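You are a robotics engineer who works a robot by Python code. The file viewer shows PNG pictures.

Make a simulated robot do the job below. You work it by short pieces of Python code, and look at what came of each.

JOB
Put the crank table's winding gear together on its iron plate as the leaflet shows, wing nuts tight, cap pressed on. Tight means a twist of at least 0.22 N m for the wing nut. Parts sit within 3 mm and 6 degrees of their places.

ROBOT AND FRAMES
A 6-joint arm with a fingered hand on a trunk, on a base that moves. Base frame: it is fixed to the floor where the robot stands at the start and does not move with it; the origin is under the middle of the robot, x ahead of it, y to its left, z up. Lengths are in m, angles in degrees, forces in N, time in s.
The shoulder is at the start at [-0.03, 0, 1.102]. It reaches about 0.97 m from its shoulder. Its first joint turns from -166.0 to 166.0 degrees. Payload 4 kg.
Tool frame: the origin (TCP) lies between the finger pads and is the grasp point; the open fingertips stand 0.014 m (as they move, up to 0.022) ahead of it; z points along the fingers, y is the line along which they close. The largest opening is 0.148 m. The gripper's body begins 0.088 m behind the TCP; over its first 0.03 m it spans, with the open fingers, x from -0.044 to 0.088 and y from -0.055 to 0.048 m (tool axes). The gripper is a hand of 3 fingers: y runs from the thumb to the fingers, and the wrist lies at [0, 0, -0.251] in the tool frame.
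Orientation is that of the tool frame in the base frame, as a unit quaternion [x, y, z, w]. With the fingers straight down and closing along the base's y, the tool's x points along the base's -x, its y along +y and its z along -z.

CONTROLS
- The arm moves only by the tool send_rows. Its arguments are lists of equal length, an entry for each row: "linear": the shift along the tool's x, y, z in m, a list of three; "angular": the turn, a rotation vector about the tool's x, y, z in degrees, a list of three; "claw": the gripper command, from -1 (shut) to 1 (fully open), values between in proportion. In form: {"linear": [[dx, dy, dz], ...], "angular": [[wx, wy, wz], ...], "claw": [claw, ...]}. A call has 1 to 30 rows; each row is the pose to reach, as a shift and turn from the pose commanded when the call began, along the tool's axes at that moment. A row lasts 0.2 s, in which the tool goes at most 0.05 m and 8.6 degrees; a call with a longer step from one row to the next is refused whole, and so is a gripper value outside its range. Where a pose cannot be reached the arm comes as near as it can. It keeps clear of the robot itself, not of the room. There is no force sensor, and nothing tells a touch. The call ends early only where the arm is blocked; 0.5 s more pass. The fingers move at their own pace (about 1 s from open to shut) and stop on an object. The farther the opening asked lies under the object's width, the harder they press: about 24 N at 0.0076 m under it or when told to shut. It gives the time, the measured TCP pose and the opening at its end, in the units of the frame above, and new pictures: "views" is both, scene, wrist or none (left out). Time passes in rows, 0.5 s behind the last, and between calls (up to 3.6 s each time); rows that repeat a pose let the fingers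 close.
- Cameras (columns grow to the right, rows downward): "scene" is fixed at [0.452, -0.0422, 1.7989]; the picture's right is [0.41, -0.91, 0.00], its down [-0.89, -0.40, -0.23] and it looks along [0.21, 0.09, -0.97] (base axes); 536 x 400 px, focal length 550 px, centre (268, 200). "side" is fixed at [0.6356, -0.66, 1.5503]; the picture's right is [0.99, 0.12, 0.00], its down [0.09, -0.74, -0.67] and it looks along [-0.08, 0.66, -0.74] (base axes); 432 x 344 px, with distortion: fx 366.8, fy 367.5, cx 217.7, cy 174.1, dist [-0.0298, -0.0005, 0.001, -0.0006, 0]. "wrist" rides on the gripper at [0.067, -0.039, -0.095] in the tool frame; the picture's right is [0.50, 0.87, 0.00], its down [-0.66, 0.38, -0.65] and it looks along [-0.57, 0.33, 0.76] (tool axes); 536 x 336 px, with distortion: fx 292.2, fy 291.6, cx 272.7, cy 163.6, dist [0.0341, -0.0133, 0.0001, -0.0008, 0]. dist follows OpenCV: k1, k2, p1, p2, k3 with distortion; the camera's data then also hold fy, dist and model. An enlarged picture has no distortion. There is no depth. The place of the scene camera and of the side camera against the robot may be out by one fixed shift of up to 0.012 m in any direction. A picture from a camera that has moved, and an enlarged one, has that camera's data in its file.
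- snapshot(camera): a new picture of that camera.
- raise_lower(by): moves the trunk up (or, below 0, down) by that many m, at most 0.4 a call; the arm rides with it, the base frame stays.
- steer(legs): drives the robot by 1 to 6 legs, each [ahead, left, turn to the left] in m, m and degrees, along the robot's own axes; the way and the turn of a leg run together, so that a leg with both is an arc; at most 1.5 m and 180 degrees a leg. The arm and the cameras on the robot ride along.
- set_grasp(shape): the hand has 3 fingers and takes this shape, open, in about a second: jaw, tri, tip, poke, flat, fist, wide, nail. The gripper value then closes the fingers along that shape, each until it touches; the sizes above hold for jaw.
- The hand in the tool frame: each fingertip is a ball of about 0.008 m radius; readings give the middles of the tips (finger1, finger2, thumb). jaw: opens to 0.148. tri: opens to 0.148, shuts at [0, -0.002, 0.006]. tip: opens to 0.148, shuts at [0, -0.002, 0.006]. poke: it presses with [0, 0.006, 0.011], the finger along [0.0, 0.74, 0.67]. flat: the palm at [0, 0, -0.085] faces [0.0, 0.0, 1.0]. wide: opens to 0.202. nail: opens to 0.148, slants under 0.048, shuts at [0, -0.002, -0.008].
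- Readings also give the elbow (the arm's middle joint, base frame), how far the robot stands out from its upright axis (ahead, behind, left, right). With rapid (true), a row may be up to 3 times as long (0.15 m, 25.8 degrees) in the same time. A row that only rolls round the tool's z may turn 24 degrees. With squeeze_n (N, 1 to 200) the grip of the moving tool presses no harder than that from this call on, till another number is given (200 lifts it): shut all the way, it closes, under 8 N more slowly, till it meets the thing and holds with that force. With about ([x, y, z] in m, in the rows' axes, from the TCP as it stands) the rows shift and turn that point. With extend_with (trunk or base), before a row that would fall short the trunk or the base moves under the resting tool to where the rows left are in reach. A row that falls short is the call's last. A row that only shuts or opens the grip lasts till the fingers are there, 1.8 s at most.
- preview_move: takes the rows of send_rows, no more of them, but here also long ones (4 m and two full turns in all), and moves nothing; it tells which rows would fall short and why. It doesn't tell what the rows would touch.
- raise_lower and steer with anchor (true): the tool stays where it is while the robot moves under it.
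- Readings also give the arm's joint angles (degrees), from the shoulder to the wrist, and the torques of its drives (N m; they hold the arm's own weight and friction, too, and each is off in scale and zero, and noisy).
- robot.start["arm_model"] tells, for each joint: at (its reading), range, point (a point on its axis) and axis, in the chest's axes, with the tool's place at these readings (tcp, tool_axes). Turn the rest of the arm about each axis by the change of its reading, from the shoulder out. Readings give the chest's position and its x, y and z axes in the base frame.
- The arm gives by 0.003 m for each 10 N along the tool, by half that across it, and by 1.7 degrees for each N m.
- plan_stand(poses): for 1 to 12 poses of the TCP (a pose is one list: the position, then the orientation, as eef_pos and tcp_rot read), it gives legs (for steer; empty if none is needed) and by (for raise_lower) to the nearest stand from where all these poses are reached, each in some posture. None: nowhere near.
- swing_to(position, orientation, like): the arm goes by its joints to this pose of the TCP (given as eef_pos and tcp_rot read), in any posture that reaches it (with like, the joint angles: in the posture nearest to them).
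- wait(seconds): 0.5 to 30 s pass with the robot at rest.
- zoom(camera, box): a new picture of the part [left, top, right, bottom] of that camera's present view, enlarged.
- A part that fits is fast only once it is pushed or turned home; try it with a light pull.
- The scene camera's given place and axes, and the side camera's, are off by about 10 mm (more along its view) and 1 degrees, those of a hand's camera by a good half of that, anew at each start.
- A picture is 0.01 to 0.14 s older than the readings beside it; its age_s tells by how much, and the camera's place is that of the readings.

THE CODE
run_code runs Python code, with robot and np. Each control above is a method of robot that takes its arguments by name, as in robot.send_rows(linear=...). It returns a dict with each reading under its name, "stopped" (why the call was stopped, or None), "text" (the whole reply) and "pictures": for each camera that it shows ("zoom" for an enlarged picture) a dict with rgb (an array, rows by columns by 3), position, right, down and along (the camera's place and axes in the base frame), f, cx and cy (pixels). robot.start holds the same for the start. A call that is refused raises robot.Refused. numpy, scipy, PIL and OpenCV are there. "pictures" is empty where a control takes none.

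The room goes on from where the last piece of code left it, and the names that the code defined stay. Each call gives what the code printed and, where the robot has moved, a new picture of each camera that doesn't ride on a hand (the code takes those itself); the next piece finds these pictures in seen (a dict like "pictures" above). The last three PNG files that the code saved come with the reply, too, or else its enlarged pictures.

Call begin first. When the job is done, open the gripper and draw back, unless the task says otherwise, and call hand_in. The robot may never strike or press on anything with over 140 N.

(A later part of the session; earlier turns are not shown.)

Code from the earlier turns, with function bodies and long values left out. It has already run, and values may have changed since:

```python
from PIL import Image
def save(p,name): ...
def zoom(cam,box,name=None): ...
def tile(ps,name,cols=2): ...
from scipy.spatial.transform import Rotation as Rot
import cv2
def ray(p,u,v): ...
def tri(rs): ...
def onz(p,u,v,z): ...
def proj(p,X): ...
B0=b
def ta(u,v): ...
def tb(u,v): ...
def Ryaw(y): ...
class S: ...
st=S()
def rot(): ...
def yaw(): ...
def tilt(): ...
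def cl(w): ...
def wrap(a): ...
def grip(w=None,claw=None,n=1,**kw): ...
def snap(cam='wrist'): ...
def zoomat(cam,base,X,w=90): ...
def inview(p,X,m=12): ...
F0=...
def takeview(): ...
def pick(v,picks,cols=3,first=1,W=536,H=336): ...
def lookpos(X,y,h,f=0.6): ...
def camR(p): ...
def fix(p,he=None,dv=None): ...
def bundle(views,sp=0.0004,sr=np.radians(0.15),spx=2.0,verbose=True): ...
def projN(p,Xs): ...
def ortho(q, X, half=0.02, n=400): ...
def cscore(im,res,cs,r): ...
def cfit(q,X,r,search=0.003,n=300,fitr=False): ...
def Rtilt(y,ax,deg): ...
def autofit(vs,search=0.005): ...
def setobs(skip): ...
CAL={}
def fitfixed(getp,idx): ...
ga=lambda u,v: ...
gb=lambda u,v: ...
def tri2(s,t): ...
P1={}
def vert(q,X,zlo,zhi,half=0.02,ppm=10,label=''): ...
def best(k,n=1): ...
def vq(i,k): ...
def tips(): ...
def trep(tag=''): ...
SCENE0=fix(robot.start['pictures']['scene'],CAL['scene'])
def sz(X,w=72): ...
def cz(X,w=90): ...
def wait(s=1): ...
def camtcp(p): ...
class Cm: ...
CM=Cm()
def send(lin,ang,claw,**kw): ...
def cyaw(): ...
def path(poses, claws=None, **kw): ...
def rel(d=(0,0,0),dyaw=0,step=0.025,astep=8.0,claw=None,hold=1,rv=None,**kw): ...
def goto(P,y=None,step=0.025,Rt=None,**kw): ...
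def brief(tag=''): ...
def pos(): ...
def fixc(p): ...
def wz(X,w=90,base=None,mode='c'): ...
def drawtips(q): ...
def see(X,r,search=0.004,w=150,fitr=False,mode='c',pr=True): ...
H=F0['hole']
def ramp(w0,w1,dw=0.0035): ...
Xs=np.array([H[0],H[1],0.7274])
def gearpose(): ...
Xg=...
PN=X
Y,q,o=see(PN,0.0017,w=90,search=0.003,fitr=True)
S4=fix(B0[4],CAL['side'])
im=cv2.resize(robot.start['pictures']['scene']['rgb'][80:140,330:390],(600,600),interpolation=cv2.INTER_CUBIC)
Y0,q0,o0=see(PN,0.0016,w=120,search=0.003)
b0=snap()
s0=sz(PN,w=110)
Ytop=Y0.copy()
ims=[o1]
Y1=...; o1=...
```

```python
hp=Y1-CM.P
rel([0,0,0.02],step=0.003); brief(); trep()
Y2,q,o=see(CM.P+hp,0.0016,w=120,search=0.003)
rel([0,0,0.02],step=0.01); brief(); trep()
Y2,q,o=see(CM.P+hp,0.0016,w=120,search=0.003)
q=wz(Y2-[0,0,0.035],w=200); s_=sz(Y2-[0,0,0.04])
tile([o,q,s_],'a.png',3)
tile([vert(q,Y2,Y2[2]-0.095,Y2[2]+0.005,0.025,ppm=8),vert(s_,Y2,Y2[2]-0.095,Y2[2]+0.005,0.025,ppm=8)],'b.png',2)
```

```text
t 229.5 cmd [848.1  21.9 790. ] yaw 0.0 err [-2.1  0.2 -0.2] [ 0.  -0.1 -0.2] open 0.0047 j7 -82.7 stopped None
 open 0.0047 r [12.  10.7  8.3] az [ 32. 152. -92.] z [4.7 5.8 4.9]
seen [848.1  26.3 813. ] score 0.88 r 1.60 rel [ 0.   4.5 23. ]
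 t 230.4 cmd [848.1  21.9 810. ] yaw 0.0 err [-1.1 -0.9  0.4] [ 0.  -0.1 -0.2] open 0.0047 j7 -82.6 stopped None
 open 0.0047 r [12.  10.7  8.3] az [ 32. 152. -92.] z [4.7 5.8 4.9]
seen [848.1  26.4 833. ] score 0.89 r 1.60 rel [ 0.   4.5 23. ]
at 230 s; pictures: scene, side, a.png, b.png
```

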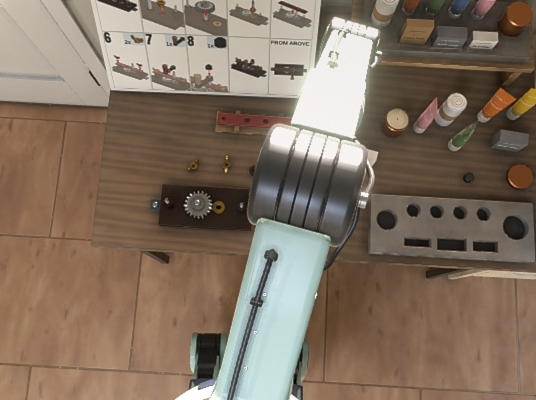

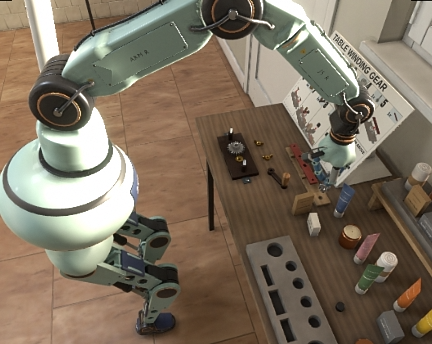

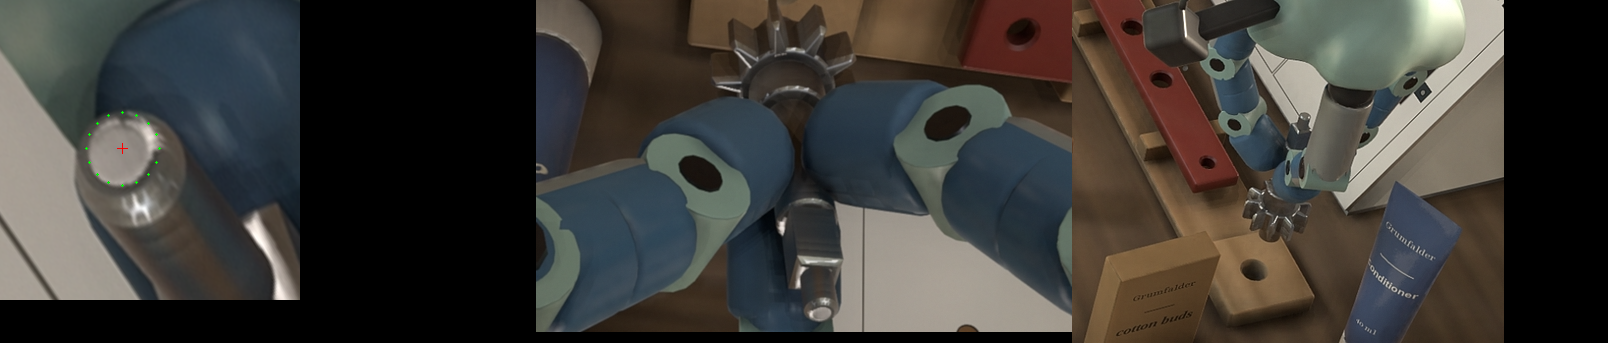

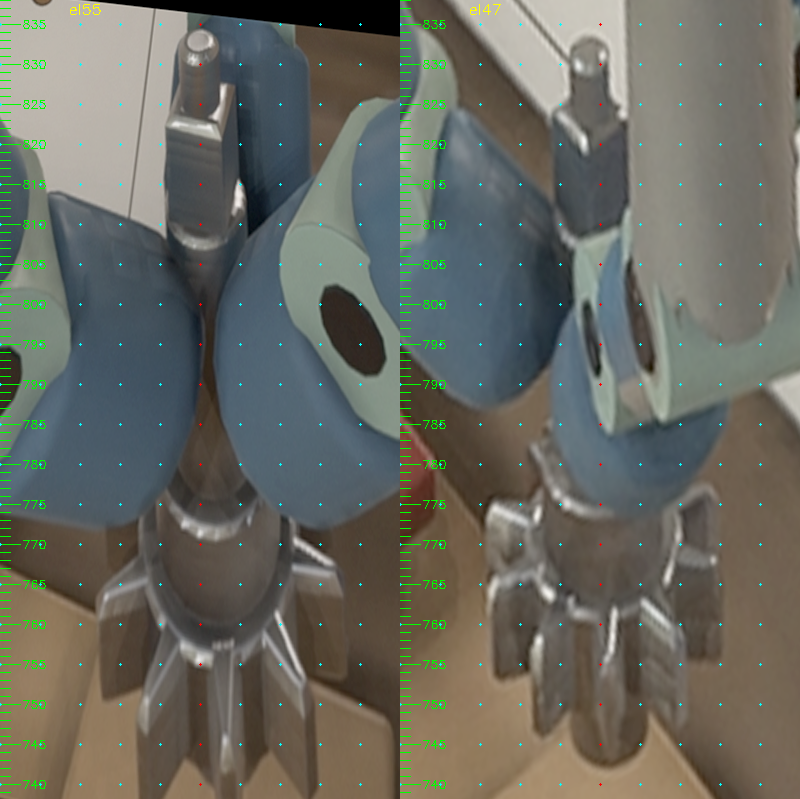

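```python
hp=Y2-CM.P
rel([0,0,0.07],step=0.015)
goto([H[0]-hp[0],H[1]-hp[1]+0.002,0.88],0,step=0.02); goto([H[0]-hp[0],H[1]-hp[1]+0.002,0.825],0,step=0.012); brief(); trep()
def pinpose(pr=True):
    base=snap()
    q=wz(CM.P+hp,w=90,base=base); T,s1,o1,_=cfit(q,CM.P+hp,0.0016,0.003)
    q2=wz(T-[0,0,0.06],w=100,base=base); Rr,s2,o2,r2=cfit(q2,T-[0,0,0.0586],0.0093,0.004,fitr=True)
    Cc,s3,o3,r3=cfit(q2,T-[0,0,0.0486],0.0072,0.004,fitr=True)
    if pr: print('top',((T-CM.P)*1e3).round(2),round(s1,2),'collar',((Cc-T)*1e3).round(2),round(s3,2),round(r3*1e3,2),'root',((Rr-T)*1e3).round(2),round(s2,2),round(r2*1e3,2))
    return T,Rr,q,q2,[o1,o2,o3]
T,Rr,q,q2,os_=pinpose()
s_=sz(T-[0,0,0.05])
qg=wz(Xg-[0,0,0.01],w=150)
tile(os_+[ortho(q,T-[0,0,0.007],0.008,400),ortho(q2,Rr,0.02,400),ortho(qg,Xg-[0,0,0.01],0.035,400),snap(),s_],'a.png',3)
```

```text
t 236.4 cmd [604.1 142.6 825. ] yaw 0.0 err [-1.4 -1.4 -0.1] [ 0.   0.  -0.2] open 0.0046 j7 -54.7 stopped None
 open 0.0046 r [12.9 10.5  8.3] az [ 30. 144. -92.] z [6.6 5.9 4.9]
top [-0.57  5.05 23.  ] 0.79 collar [  0.18  -2.56 -48.6 ] 0.37 7.18 root [  1.6   -2.38 -58.6 ] 0.48 9.27
at 236 s; pictures: scene, side, a.png
```

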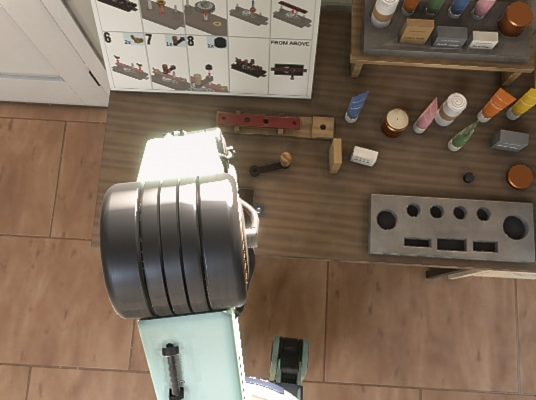

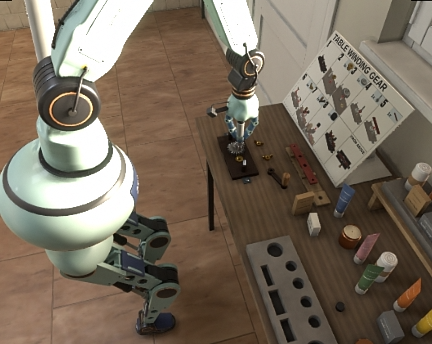

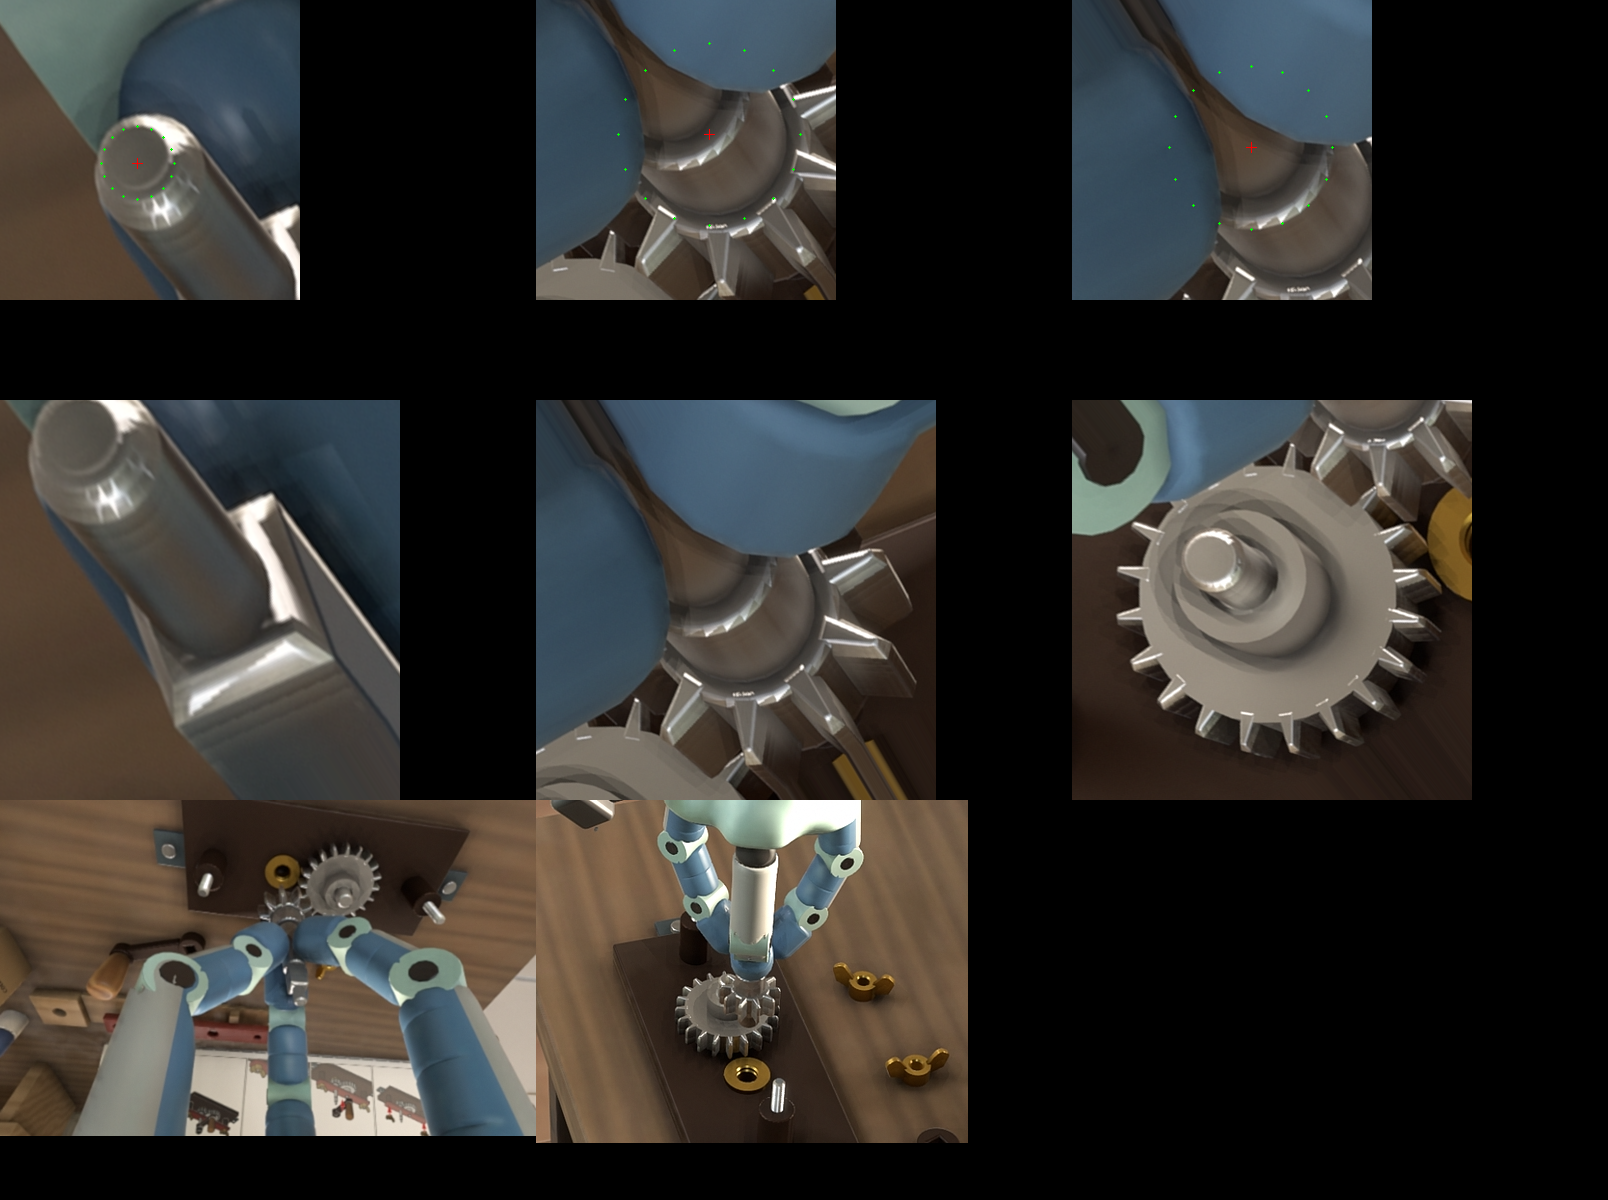

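```python
def lat(q,X):
    d=np.array(X[:2])-q['position'][:2];d/=np.linalg.norm(d);return np.array([d[1],-d[0]])
def axisviews(zlo,zhi,X=None,r=0.012,ppm=10,half=0.02):
    X=Xs if X is None else X
    base=snap(); q=wz([X[0],X[1],(zlo+zhi)/2],w=260,base=base); qb=wz(X,w=100,base=base)
    Yw,s1,_,_=cfit(qb,X,r,0.003); s_=sz([X[0],X[1],(zlo+zhi)/2]); Ys,s2,_,_=cfit(s_,X,r,0.002)
    print('target wrist',(Yw*1e3).round(2),round(s1,2),'side',(Ys*1e3).round(2),round(s2,2),'lat',lat(q,Yw),lat(s_,Ys))
    return [vert(q,Yw,zlo,zhi,half,ppm=ppm),vert(s_,Ys,zlo,zhi,half,ppm=ppm)],Yw,Ys,q,s_
ims,Yw,Ys,qw,qs=axisviews(0.755,0.855,ppm=12)
tile(ims,'a.png',2)
```

```text
target wrist [604.93 145.31 727.4 ] 1.91 side [604.33 144.99 727.4 ] 1.42 lat [ 0.5793 -0.8151] [0.9997 0.0263]
at 236 s; pictures: a.png
```

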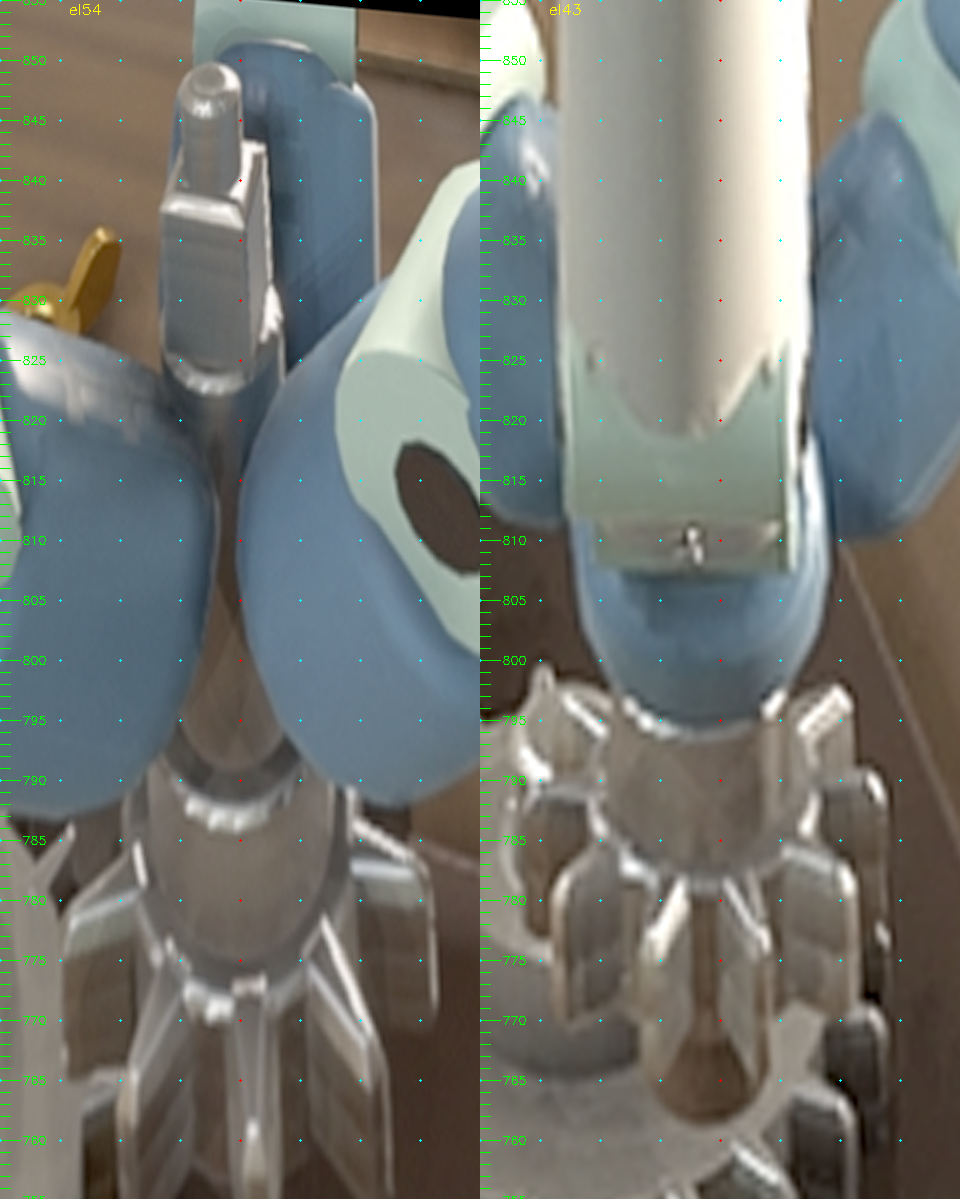

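```python
def about(X,rv,d=(0,0,0),n=None,hold=1,claw=None,astep=4,**kw):
    X=np.array(X,float);rv=np.array(rv,float);d=np.array(d,float)
    n=n or max(1,int(np.ceil(np.linalg.norm(rv)/astep)),int(np.ceil(np.linalg.norm(d)/0.01)))
    ps=[]
    for i in range(n):
        f=(i+1)/n;Q=Rot.from_rotvec(rv*f,degrees=True);ps.append((X+d*f+Q.apply(CM.P-X),Q*CM.R))
    ps+=[ps[-1]]*hold
    return path(ps,None if claw is None else [claw]*len(ps),**kw)
stub=np.array([Yw[0]-0.00113,Yw[1]-0.0025,0.767])
about(stub,[2.5,1.1,0],d=[0.00113,0.0025,0])
about([Yw[0],Yw[1],0.767],[0,0,11.7],d=[0,0,-0.018]); brief(); trep()
ims,Yw,Ys,qw,qs=axisviews(0.735,0.835,ppm=12)
tile(ims,'a.png',2); tile([qw,qs],'b.png',2)
```

```text
t 237.9 cmd [606.8 142.9 806.9] yaw 11.7 err [0.1 0.4 0.4] [-0.1  0.2 -0.2] open 0.0046 j7 -76.2 stopped None
 open 0.0046 r [10.9 10.5  8.3] az [ 33. 144. -92.] z [5.3 5.9 4.9]
target wrist [604.88 145.17 727.4 ] 1.39 side [604.29 145.14 727.4 ] 1.42 lat [ 0.7786 -0.6275] [0.9997 0.0263]
at 238 s; pictures: scene, side, a.png, b.png
```

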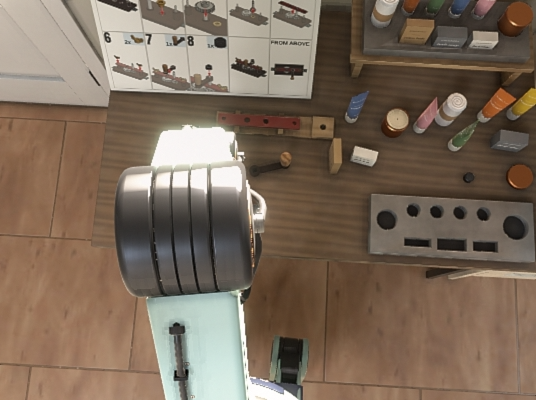

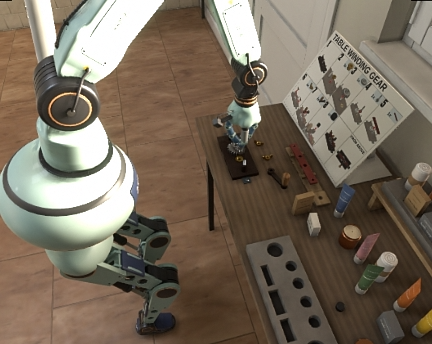

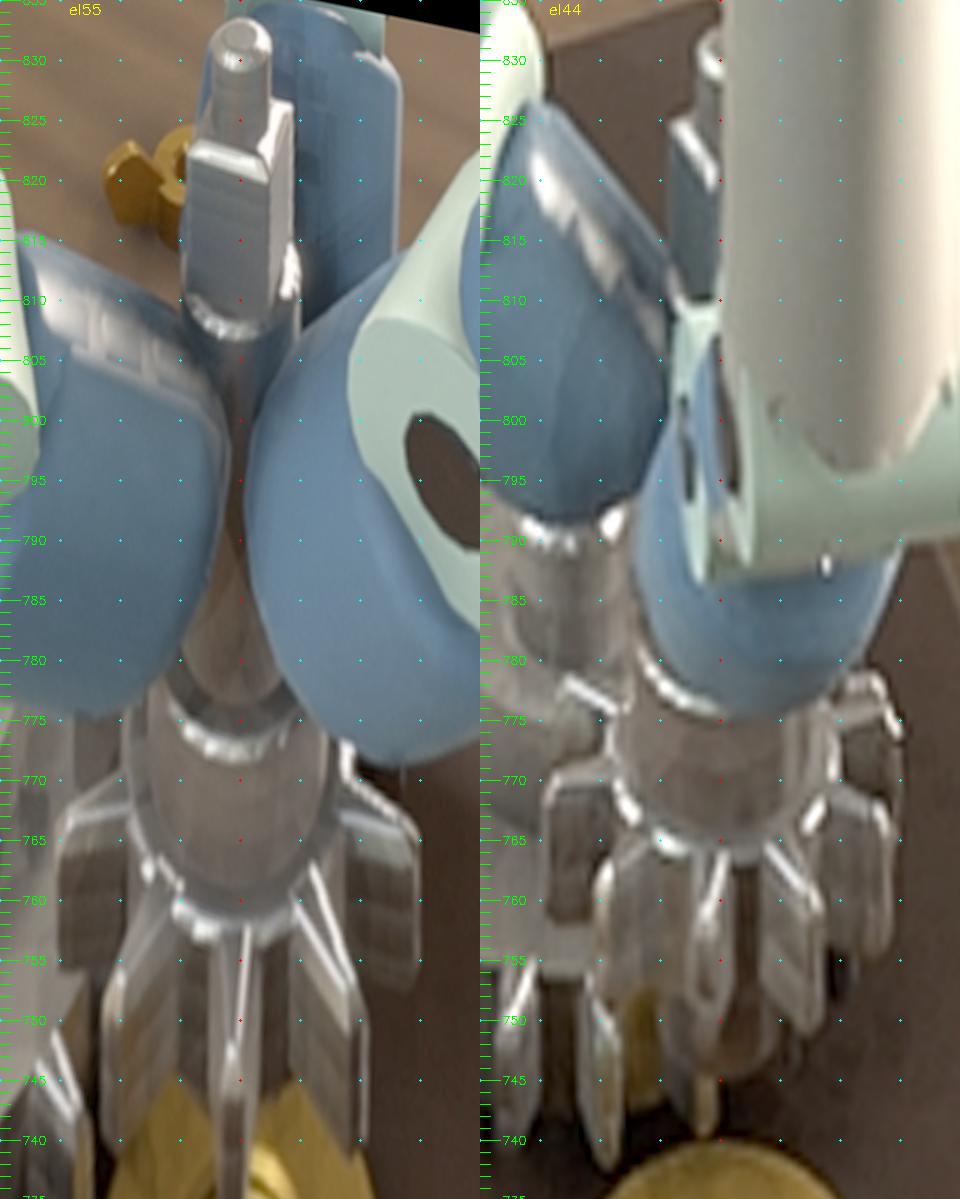

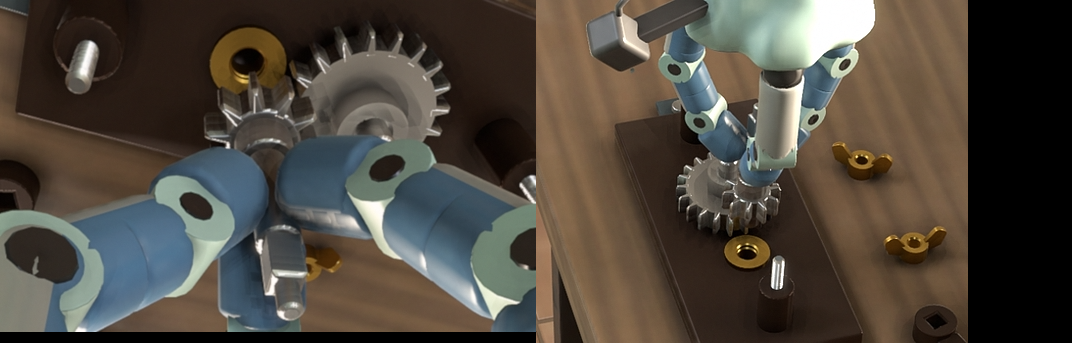

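```python
hp=np.array([Yw[0],Yw[1],0.8315])-CM.P
T0,q,o=see(CM.P+hp,0.0016,w=90,search=0.002); hp=T0-CM.P
rel([0,0,-0.020],step=0.004); brief()
T,q,o=see(CM.P+hp,0.0016,w=90,search=0.002); qa=wz([H[0],H[1],0.74],w=130); sa=sz([H[0],H[1],0.74])
rel([0,0,-0.007],step=0.001); brief(); trep()
T,q,o=see(CM.P+hp,0.0016,w=90,search=0.002); qb=wz([H[0],H[1],0.74],w=130); sb=sz([H[0],H[1],0.74])
tile([qa,sa,qb,sb],'a.png',2)
```

```text
seen [605.5 145.9 831.5] score 0.72 r 1.60 rel [-1.4  2.9 24.6]
 t 239.4 cmd [606.8 142.9 786.9] yaw 11.7 err [ 0.4 -0.  -1.1] [-0.2  0.  -0.4] open 0.0042 j7 -76.8 stopped None
seen [605.6 144.9 811.5] score 0.79 r 1.60 rel [-1.2  1.9 24.6]
 t 241.1 cmd [606.8 142.9 779.9] yaw 11.7 err [-1.  -1.  -0.3] [-0.2  0.  -0.4] open 0.0043 j7 -77.0 stopped None
 open 0.0043 r [11.6 10.7  8. ] az [ 33. 152. -84.] z [5.1 5.1 6.1]
seen [605.4 145.3 804.5] score 0.72 r 1.60 rel [-1.4  2.3 24.6]
at 241 s; pictures: scene, side, a.png
```

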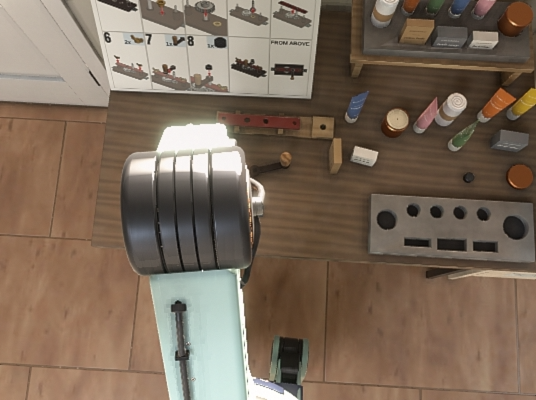

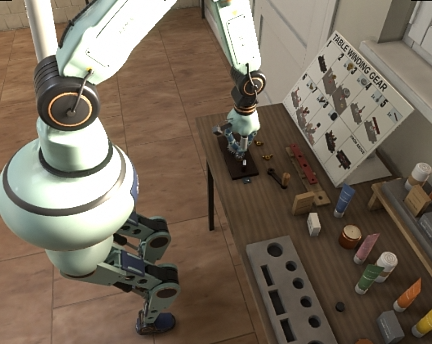

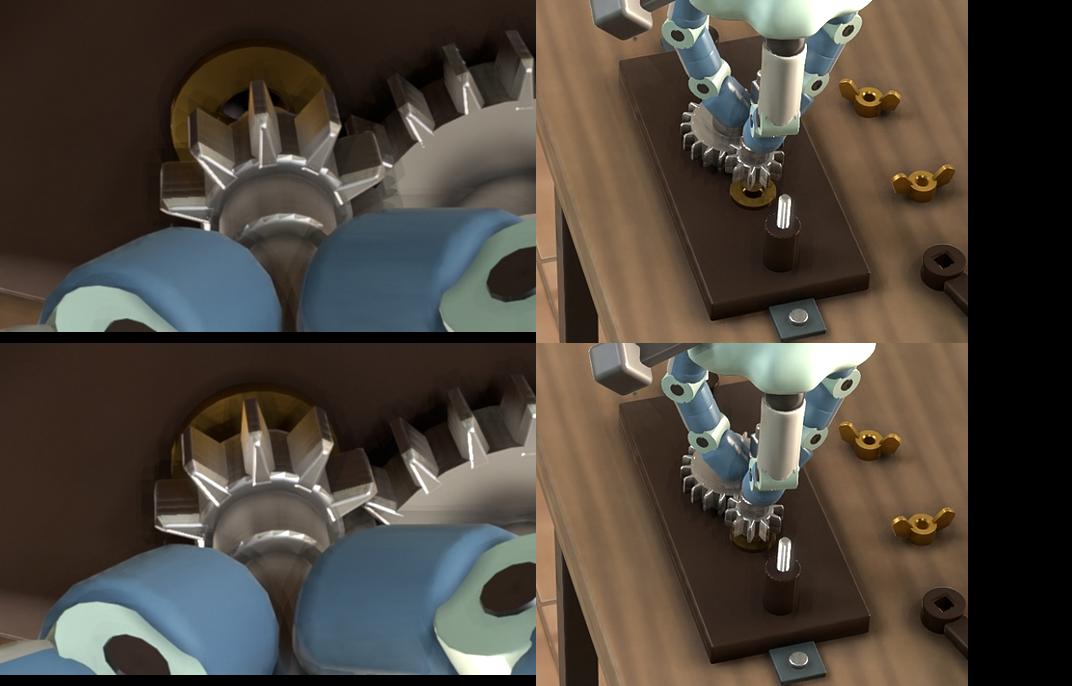

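```python
rel([0,0,-0.0075],step=0.001); brief(); trep()
T,q,o=see(CM.P+hp,0.0016,w=90,search=0.002); qa=wz([H[0],H[1],0.74],w=130)
about([Yw[0],Yw[1],0.767],[0,0,-11.0],astep=2); brief()
T,q,o=see([H[0]+0.0007,H[1],0.798],0.0016,w=90,search=0.003); qb=wz([H[0],H[1],0.74],w=130); sb=sz([H[0],H[1],0.74])
tile([qa,qb,sb,o,ortho(q,T-[0,0,0.007],0.008,330)],'a.png',3)
```

```text
t 243.0 cmd [606.8 142.9 772.4] yaw 11.7 err [-0.2 -0.2  1.5] [-0.2  0.  -0.4] open 0.0043 j7 -77.3 stopped None
 open 0.0043 r [11.6 10.7  8. ] az [ 33. 152. -84.] z [5.1 5.1 6.1]
seen [605.4 145.8 797. ] score 0.60 r 1.60 rel [-1.4  2.9 24.6]
 t 244.6 cmd [606.4 142.6 772.4] yaw 0.7 err [-1.2  0.2 -0.3] [ 0.   0.  -0.1] open 0.0044 j7 -67.2 stopped None
seen [604.4 145.  798. ] score 0.58 r 1.60 rel [-2.   2.4 25.6]
at 245 s; pictures: scene, side, a.png
```

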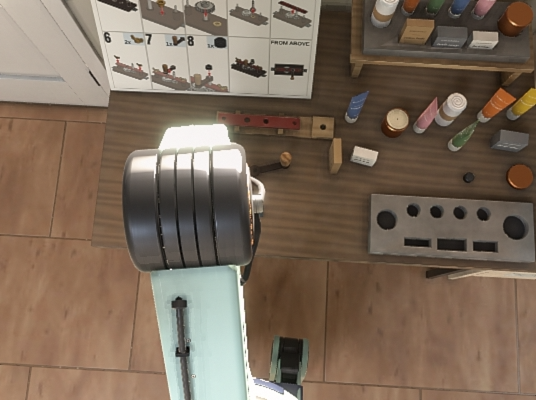

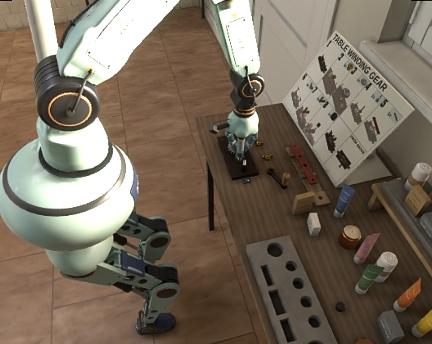

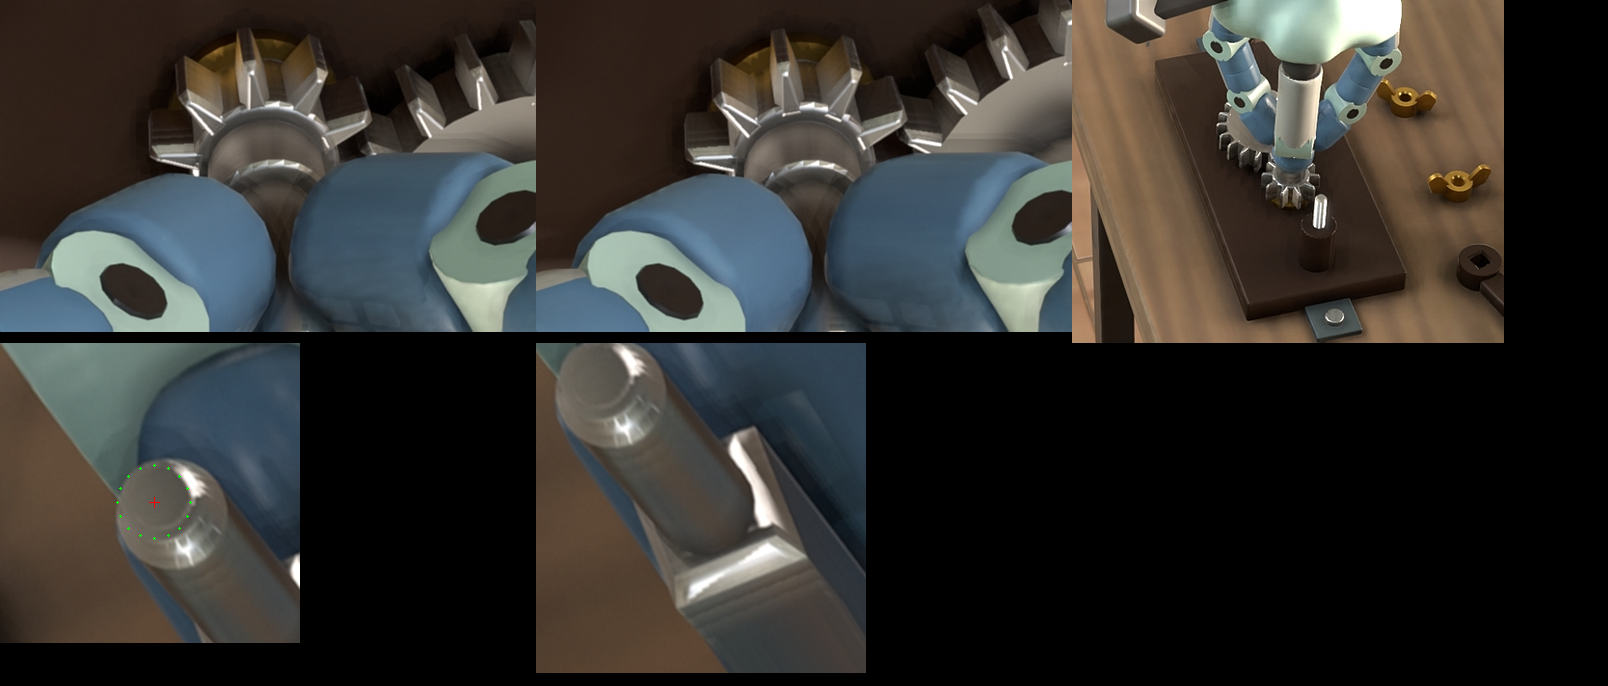

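```python
ramp(0.004,0.03); wait(0.5); trep()
rel([0,0,0.06],step=0.008); brief()
XT=np.array([H[0],H[1],0.798])
T,q,o=see(XT,0.0016,w=90,search=0.003)
Yl,_,_=see(F0['boltR'],0.00477,w=90); print('pin off',(T-XT)*1e3,'ref off',(Yl-F0['boltR'])*1e3)
s_=sz([H[0],H[1],0.75]); qq=wz([H[0],H[1]+0.01,0.75],w=170)
rel([0,0,0.03]); grip(0.05)
BR=np.array([P1['br1'],P1['br2'],P1['br3'],P1['br4']]); Bc=(BR[0]+BR[3])/2
goto([Bc[0]-0.03,Bc[1]-0.012,0.87],-8.5); goto([Bc[0]-0.03,Bc[1]-0.012,0.81],-8.5); brief()
b1=snap(); V1=[wz(x,w=90,base=b1,mode='r') for x in BR]
tile([qq,s_,vert(s_,H,0.72,0.80,0.025,ppm=4),b1]+V1,'a.png',3)
```

```text
open 0.0297 r [23.5 22.9 23.1] az [ 29. 149. -92.] z [5.8 5.7 5.8]
 t 249.8 cmd [606.4 142.6 832.4] yaw 0.7 err [ 0.8 -1.2  0.1] [ 0.   0.  -0.1] open 0.0297 j7 -64.8 stopped None
seen [604.7 145.  798. ] score 0.72 r 1.60 rel [ -1.7   2.4 -34.4]
seen [633.8  71.4 716.8] score 1.19 r 4.77 rel [  27.5  -71.2 -115.6]
pin off [ 0.6176 -0.1176  0.    ] ref off [0.5046 0.5621 0.    ]
 t 254.6 cmd [769.6 134.3 810. ] yaw -8.5 err [-1.  -1.7  1.2] [-0.2  0.  -0.2] open 0.0491 j7 -59.5 stopped None
at 255 s; pictures: scene, side, a.png
```

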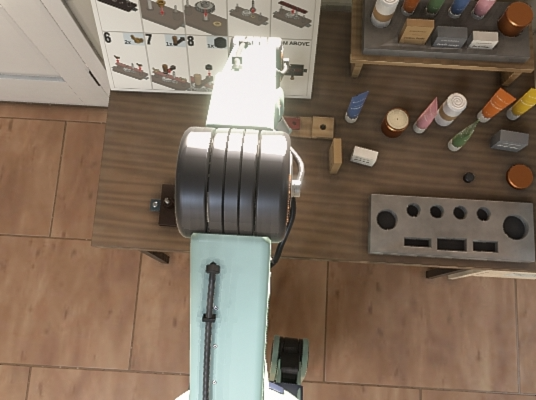

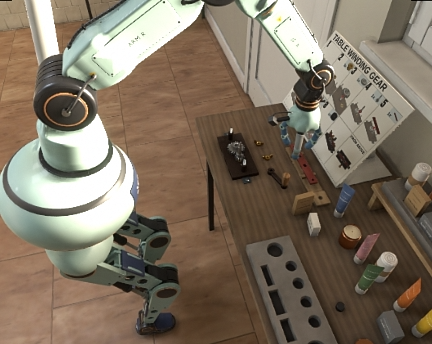

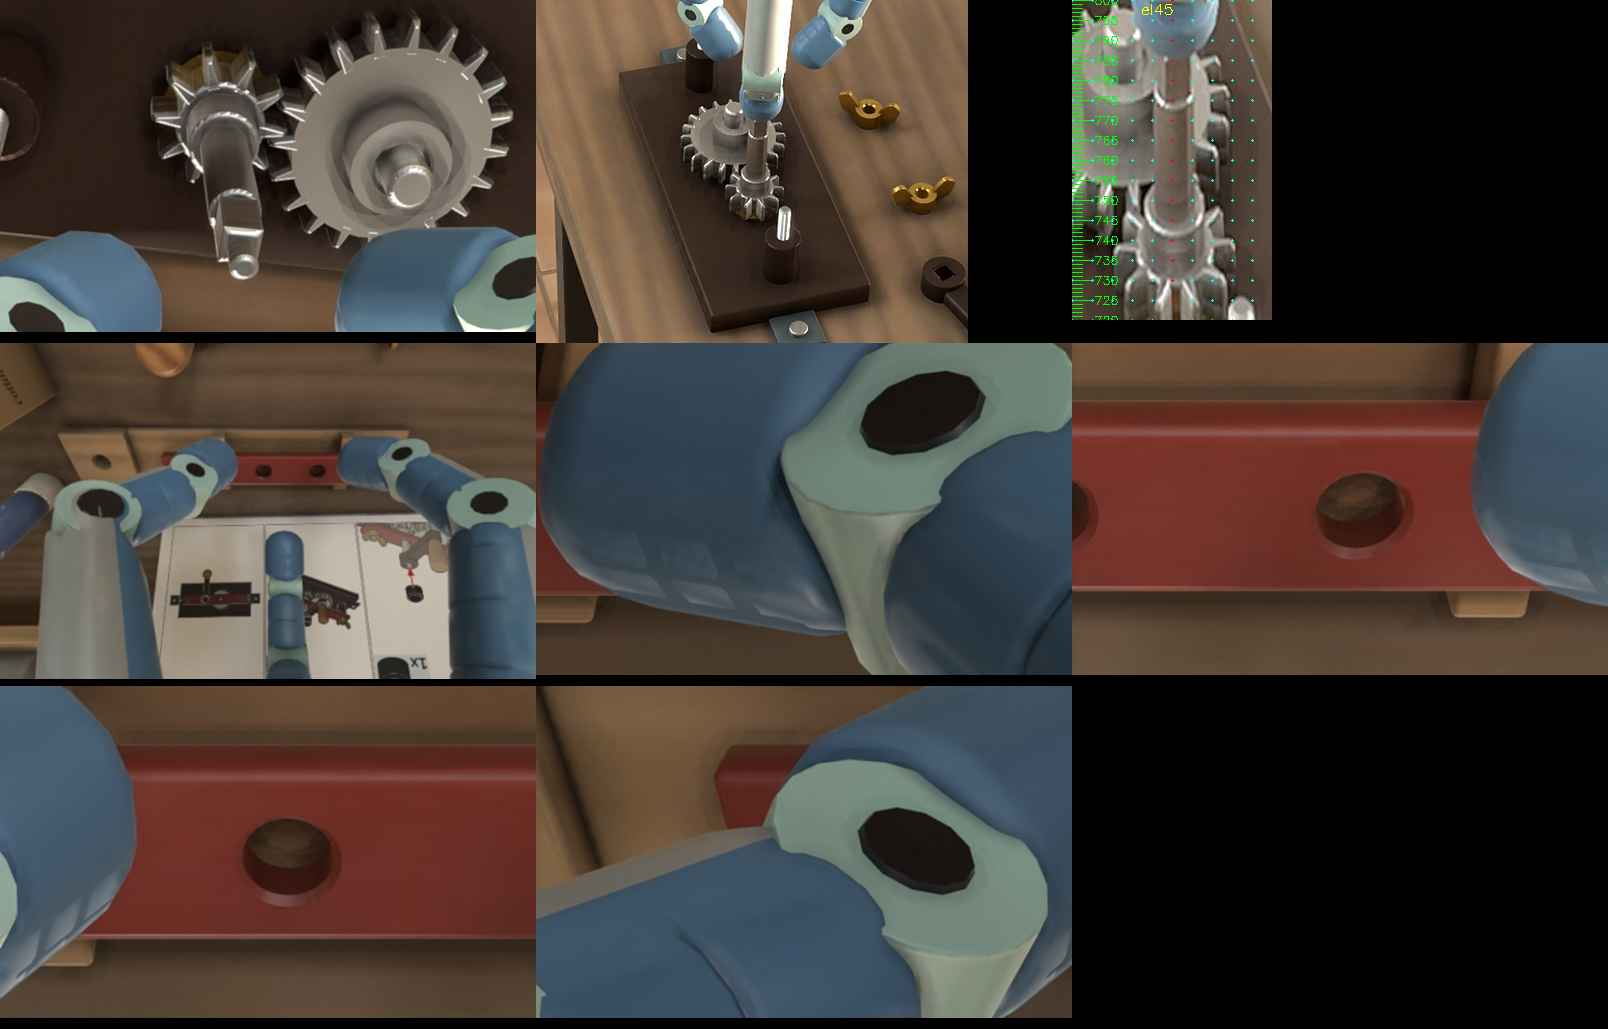

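```python
grip(0.10); wait(0.5)
b1=snap(); V1=[wz(x,w=90,base=b1,mode='r') for x in BR]
goto([Bc[0]-0.03,Bc[1]+0.03,0.81],-68.5); brief()
b2=snap(); V2=[wz(x,w=90,base=b2,mode='r') for x in BR]
RB=[0.0044,0.0063,0.0063,0.0044]; ims=[];BRn=[]
for k in range(4):
    rs=[]
    for V in (V1,V2):
        Y,sc,o,r_=cfit(V[k],BR[k],RB[k],0.004,fitr=True); ims.append(o); rs.append(ray(V[k],*proj(V[k],Y))); print(k,Y*1e3,round(sc,2),r_*1e3)
    X,e=tri(rs); print('  tri',X*1e3,e); BRn.append(X)
tile(ims,'a.png',4); tile([b1,b2,vert(V1[2],BR[2],0.70,0.75,0.025),vert(V2[3],BR[3],0.70,0.75,0.025)],'b.png',2)
```

```text
t 258.2 cmd [769.6 176.3 810. ] yaw -68.5 err [-0.6 -0.1 -0.3] [-0.1 -0.1 -0.4] open 0.1001 j7 5.2 stopped None
0 [774.4113 216.4115 735.6465] 0.57 4.5
0 [774.2865 215.5197 735.6465] 0.52 4.275
  tri [773.8077 215.5742 736.8751] [4.0525558191182745e-05, 4.052555819114566e-05]
1 [791.3681 172.1891 735.711 ] 0.65 6.275
1 [790.9845 171.1389 735.711 ] 0.63 6.2
  tri [790.3915 171.5539 737.1687] [0.000149395242684789, 0.000149395242684834]
2 [805.1085 136.4367 735.6374] 0.69 6.249999999999999
2 [804.5424 135.1197 735.6374] 0.62 6.275
  tri [803.6616 136.0182 737.5232] [0.00021603404989668258, 0.00021603404989652895]
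3 [825.67    82.4257 735.722 ] 0.5 4.4
3 [824.7868  80.9729 735.722 ] 0.64 4.525
  tri [823.5516  82.68   738.0007] [0.0003262688831159524, 0.00032626888311604725]
at 258 s; pictures: scene, side, a.png, b.png
```

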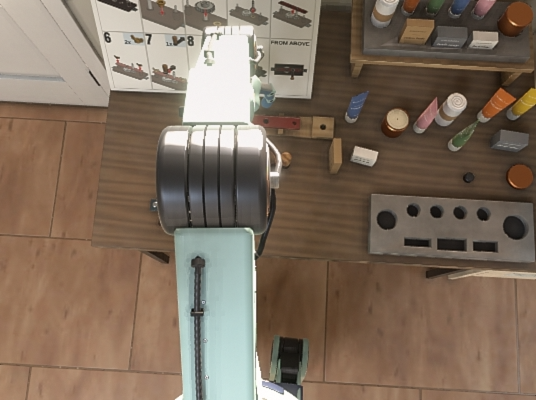

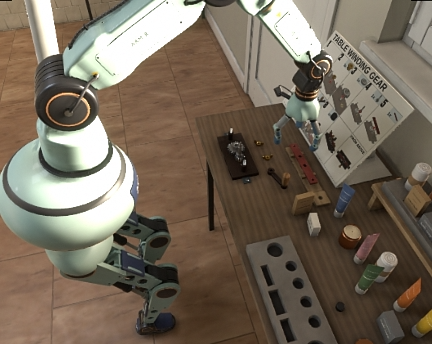

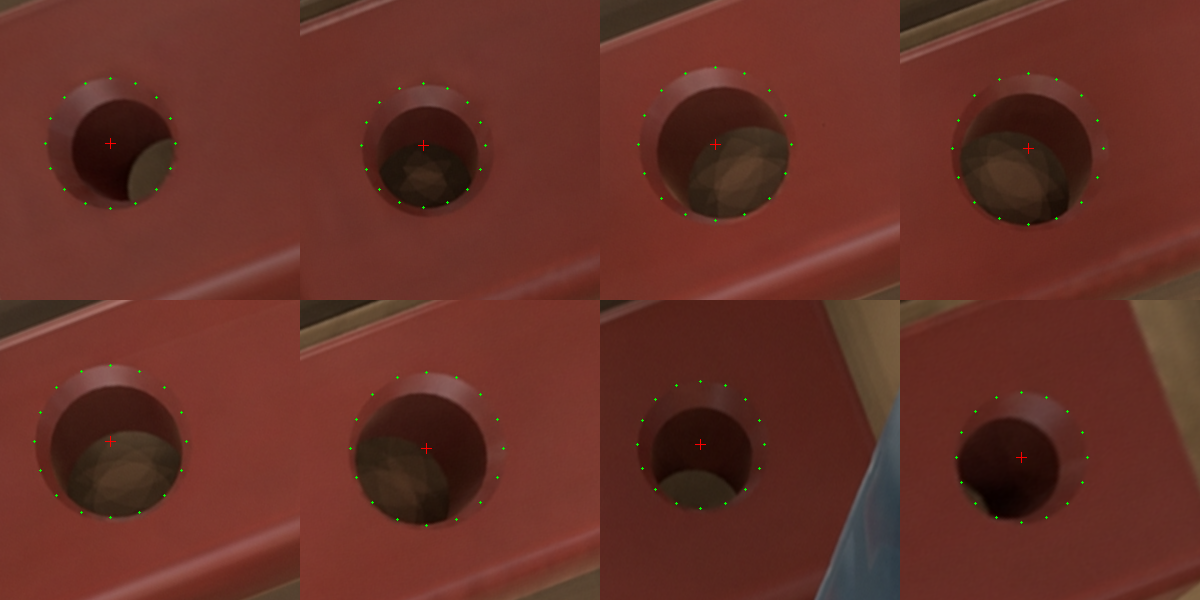

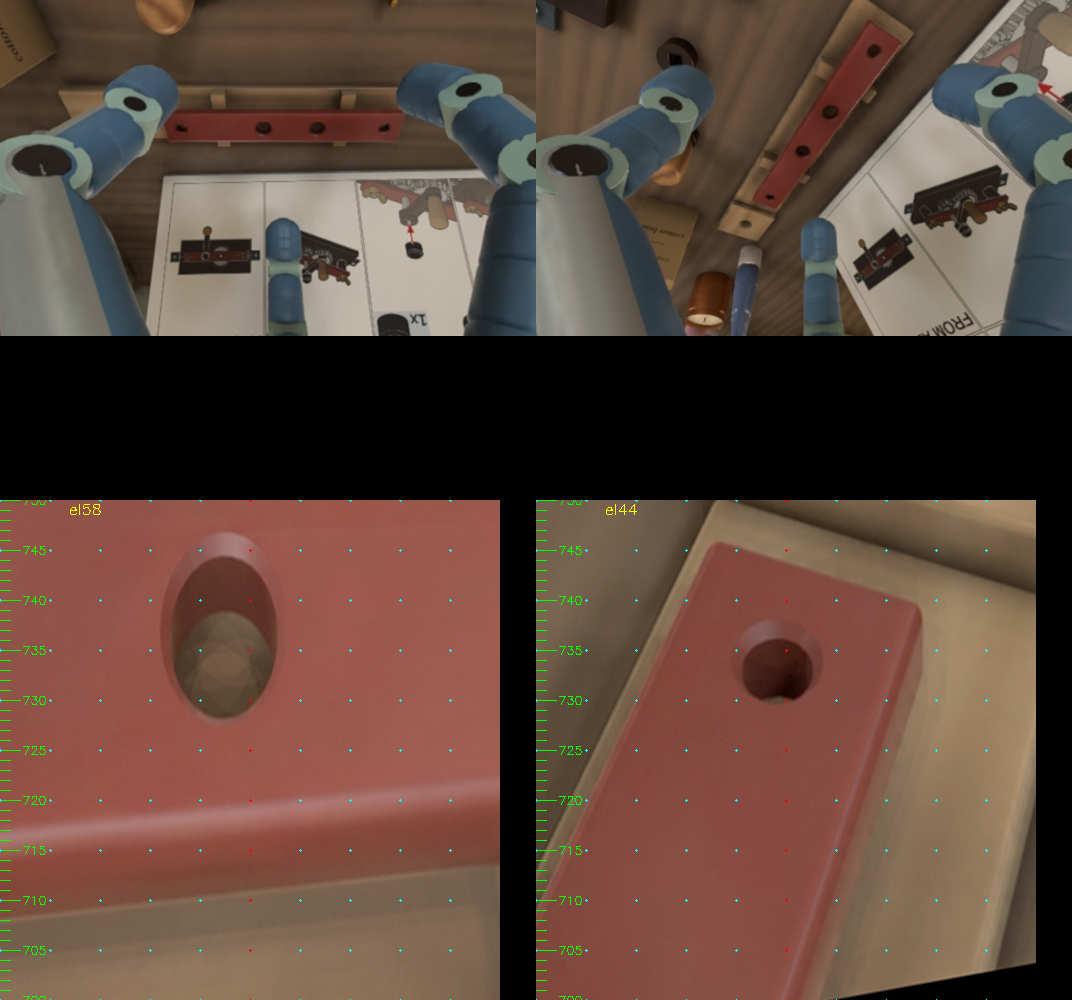

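```python
st.r=robot.set_grasp(shape='jaw') if False else st.r
BR=np.array([[774.35,215.97,735.4],[791.18,171.66,735.4],[804.83,135.78,735.4],[825.23,81.7,735.4]])/1e3
Bc=(BR[0]+BR[3])/2; nB=np.array([np.cos(np.radians(20.75)),np.sin(np.radians(20.75)),0])
ramp(0.10,0.05,dw=0.005); wait(0.5)
Pg=Bc+0.0063*nB
goto([Pg[0],Pg[1],0.765],-69.25,step=0.012); brief(); trep()
def seeholes(Xs_,idx,w=90,search=0.004,pr=True):
    base=snap(); out=[];ims=[]
    for k in idx:
        q=wz(Xs_[k],w=w,base=base); Y,sc,o,_=cfit(q,Xs_[k],RB[k],search); out.append(Y); ims.append(o)
        if pr: print(k,(Y*1e3).round(2),'d',((Y-Xs_[k])*1e3).round(2),round(sc,2))
    return np.array(out),ims,base
Ys_,ims,base=seeholes(BR,[0,1,2,3])
d=(Ys_[1:3]-BR[1:3]).mean(0)
goto([Pg[0]+d[0],Pg[1]+d[1],0.7368],-69.25,step=0.005); brief()
Ys_,ims2,base2=seeholes(BR,[1,2,3])
tile([base,base2,sz(Bc,w=90)]+ims[1:]+ims2,'a.png',3)
```

```text
t 263.9 cmd [805.7 151.1 765. ] yaw -69.3 err [-1.  -0.7 -0.3] [0.1 0.1 0. ] open 0.0488 j7 1.0 stopped None
 open 0.0488 r [32.6 32.1 33.2] az [ 29. 150. -89.] z [5.7 6.  6.2]
0 [775.29 219.24 735.4 ] d [0.94 3.27 0.  ] 0.24
1 [791.38 171.49 735.4 ] d [ 0.2  -0.17  0.  ] 0.55
2 [805.1  135.61 735.4 ] d [ 0.27 -0.17  0.  ] 0.57
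3 [825.23  81.82 735.4 ] d [0.   0.12 0.  ] 0.66
 t 265.4 cmd [805.9 150.9 736.8] yaw -69.3 err [ 0.1 -1.7  0.8] [0.1 0.1 0. ] open 0.0488 j7 1.0 stopped None
1 [791.13 171.53 735.4 ] d [-0.05 -0.13  0.  ] 0.68
2 [804.75 136.   735.4 ] d [-0.08  0.22  0.  ] 0.71
3 [824.9   82.69 735.4 ] d [-0.33  0.99  0.  ] 0.81
at 265 s; pictures: scene, side, a.png
```

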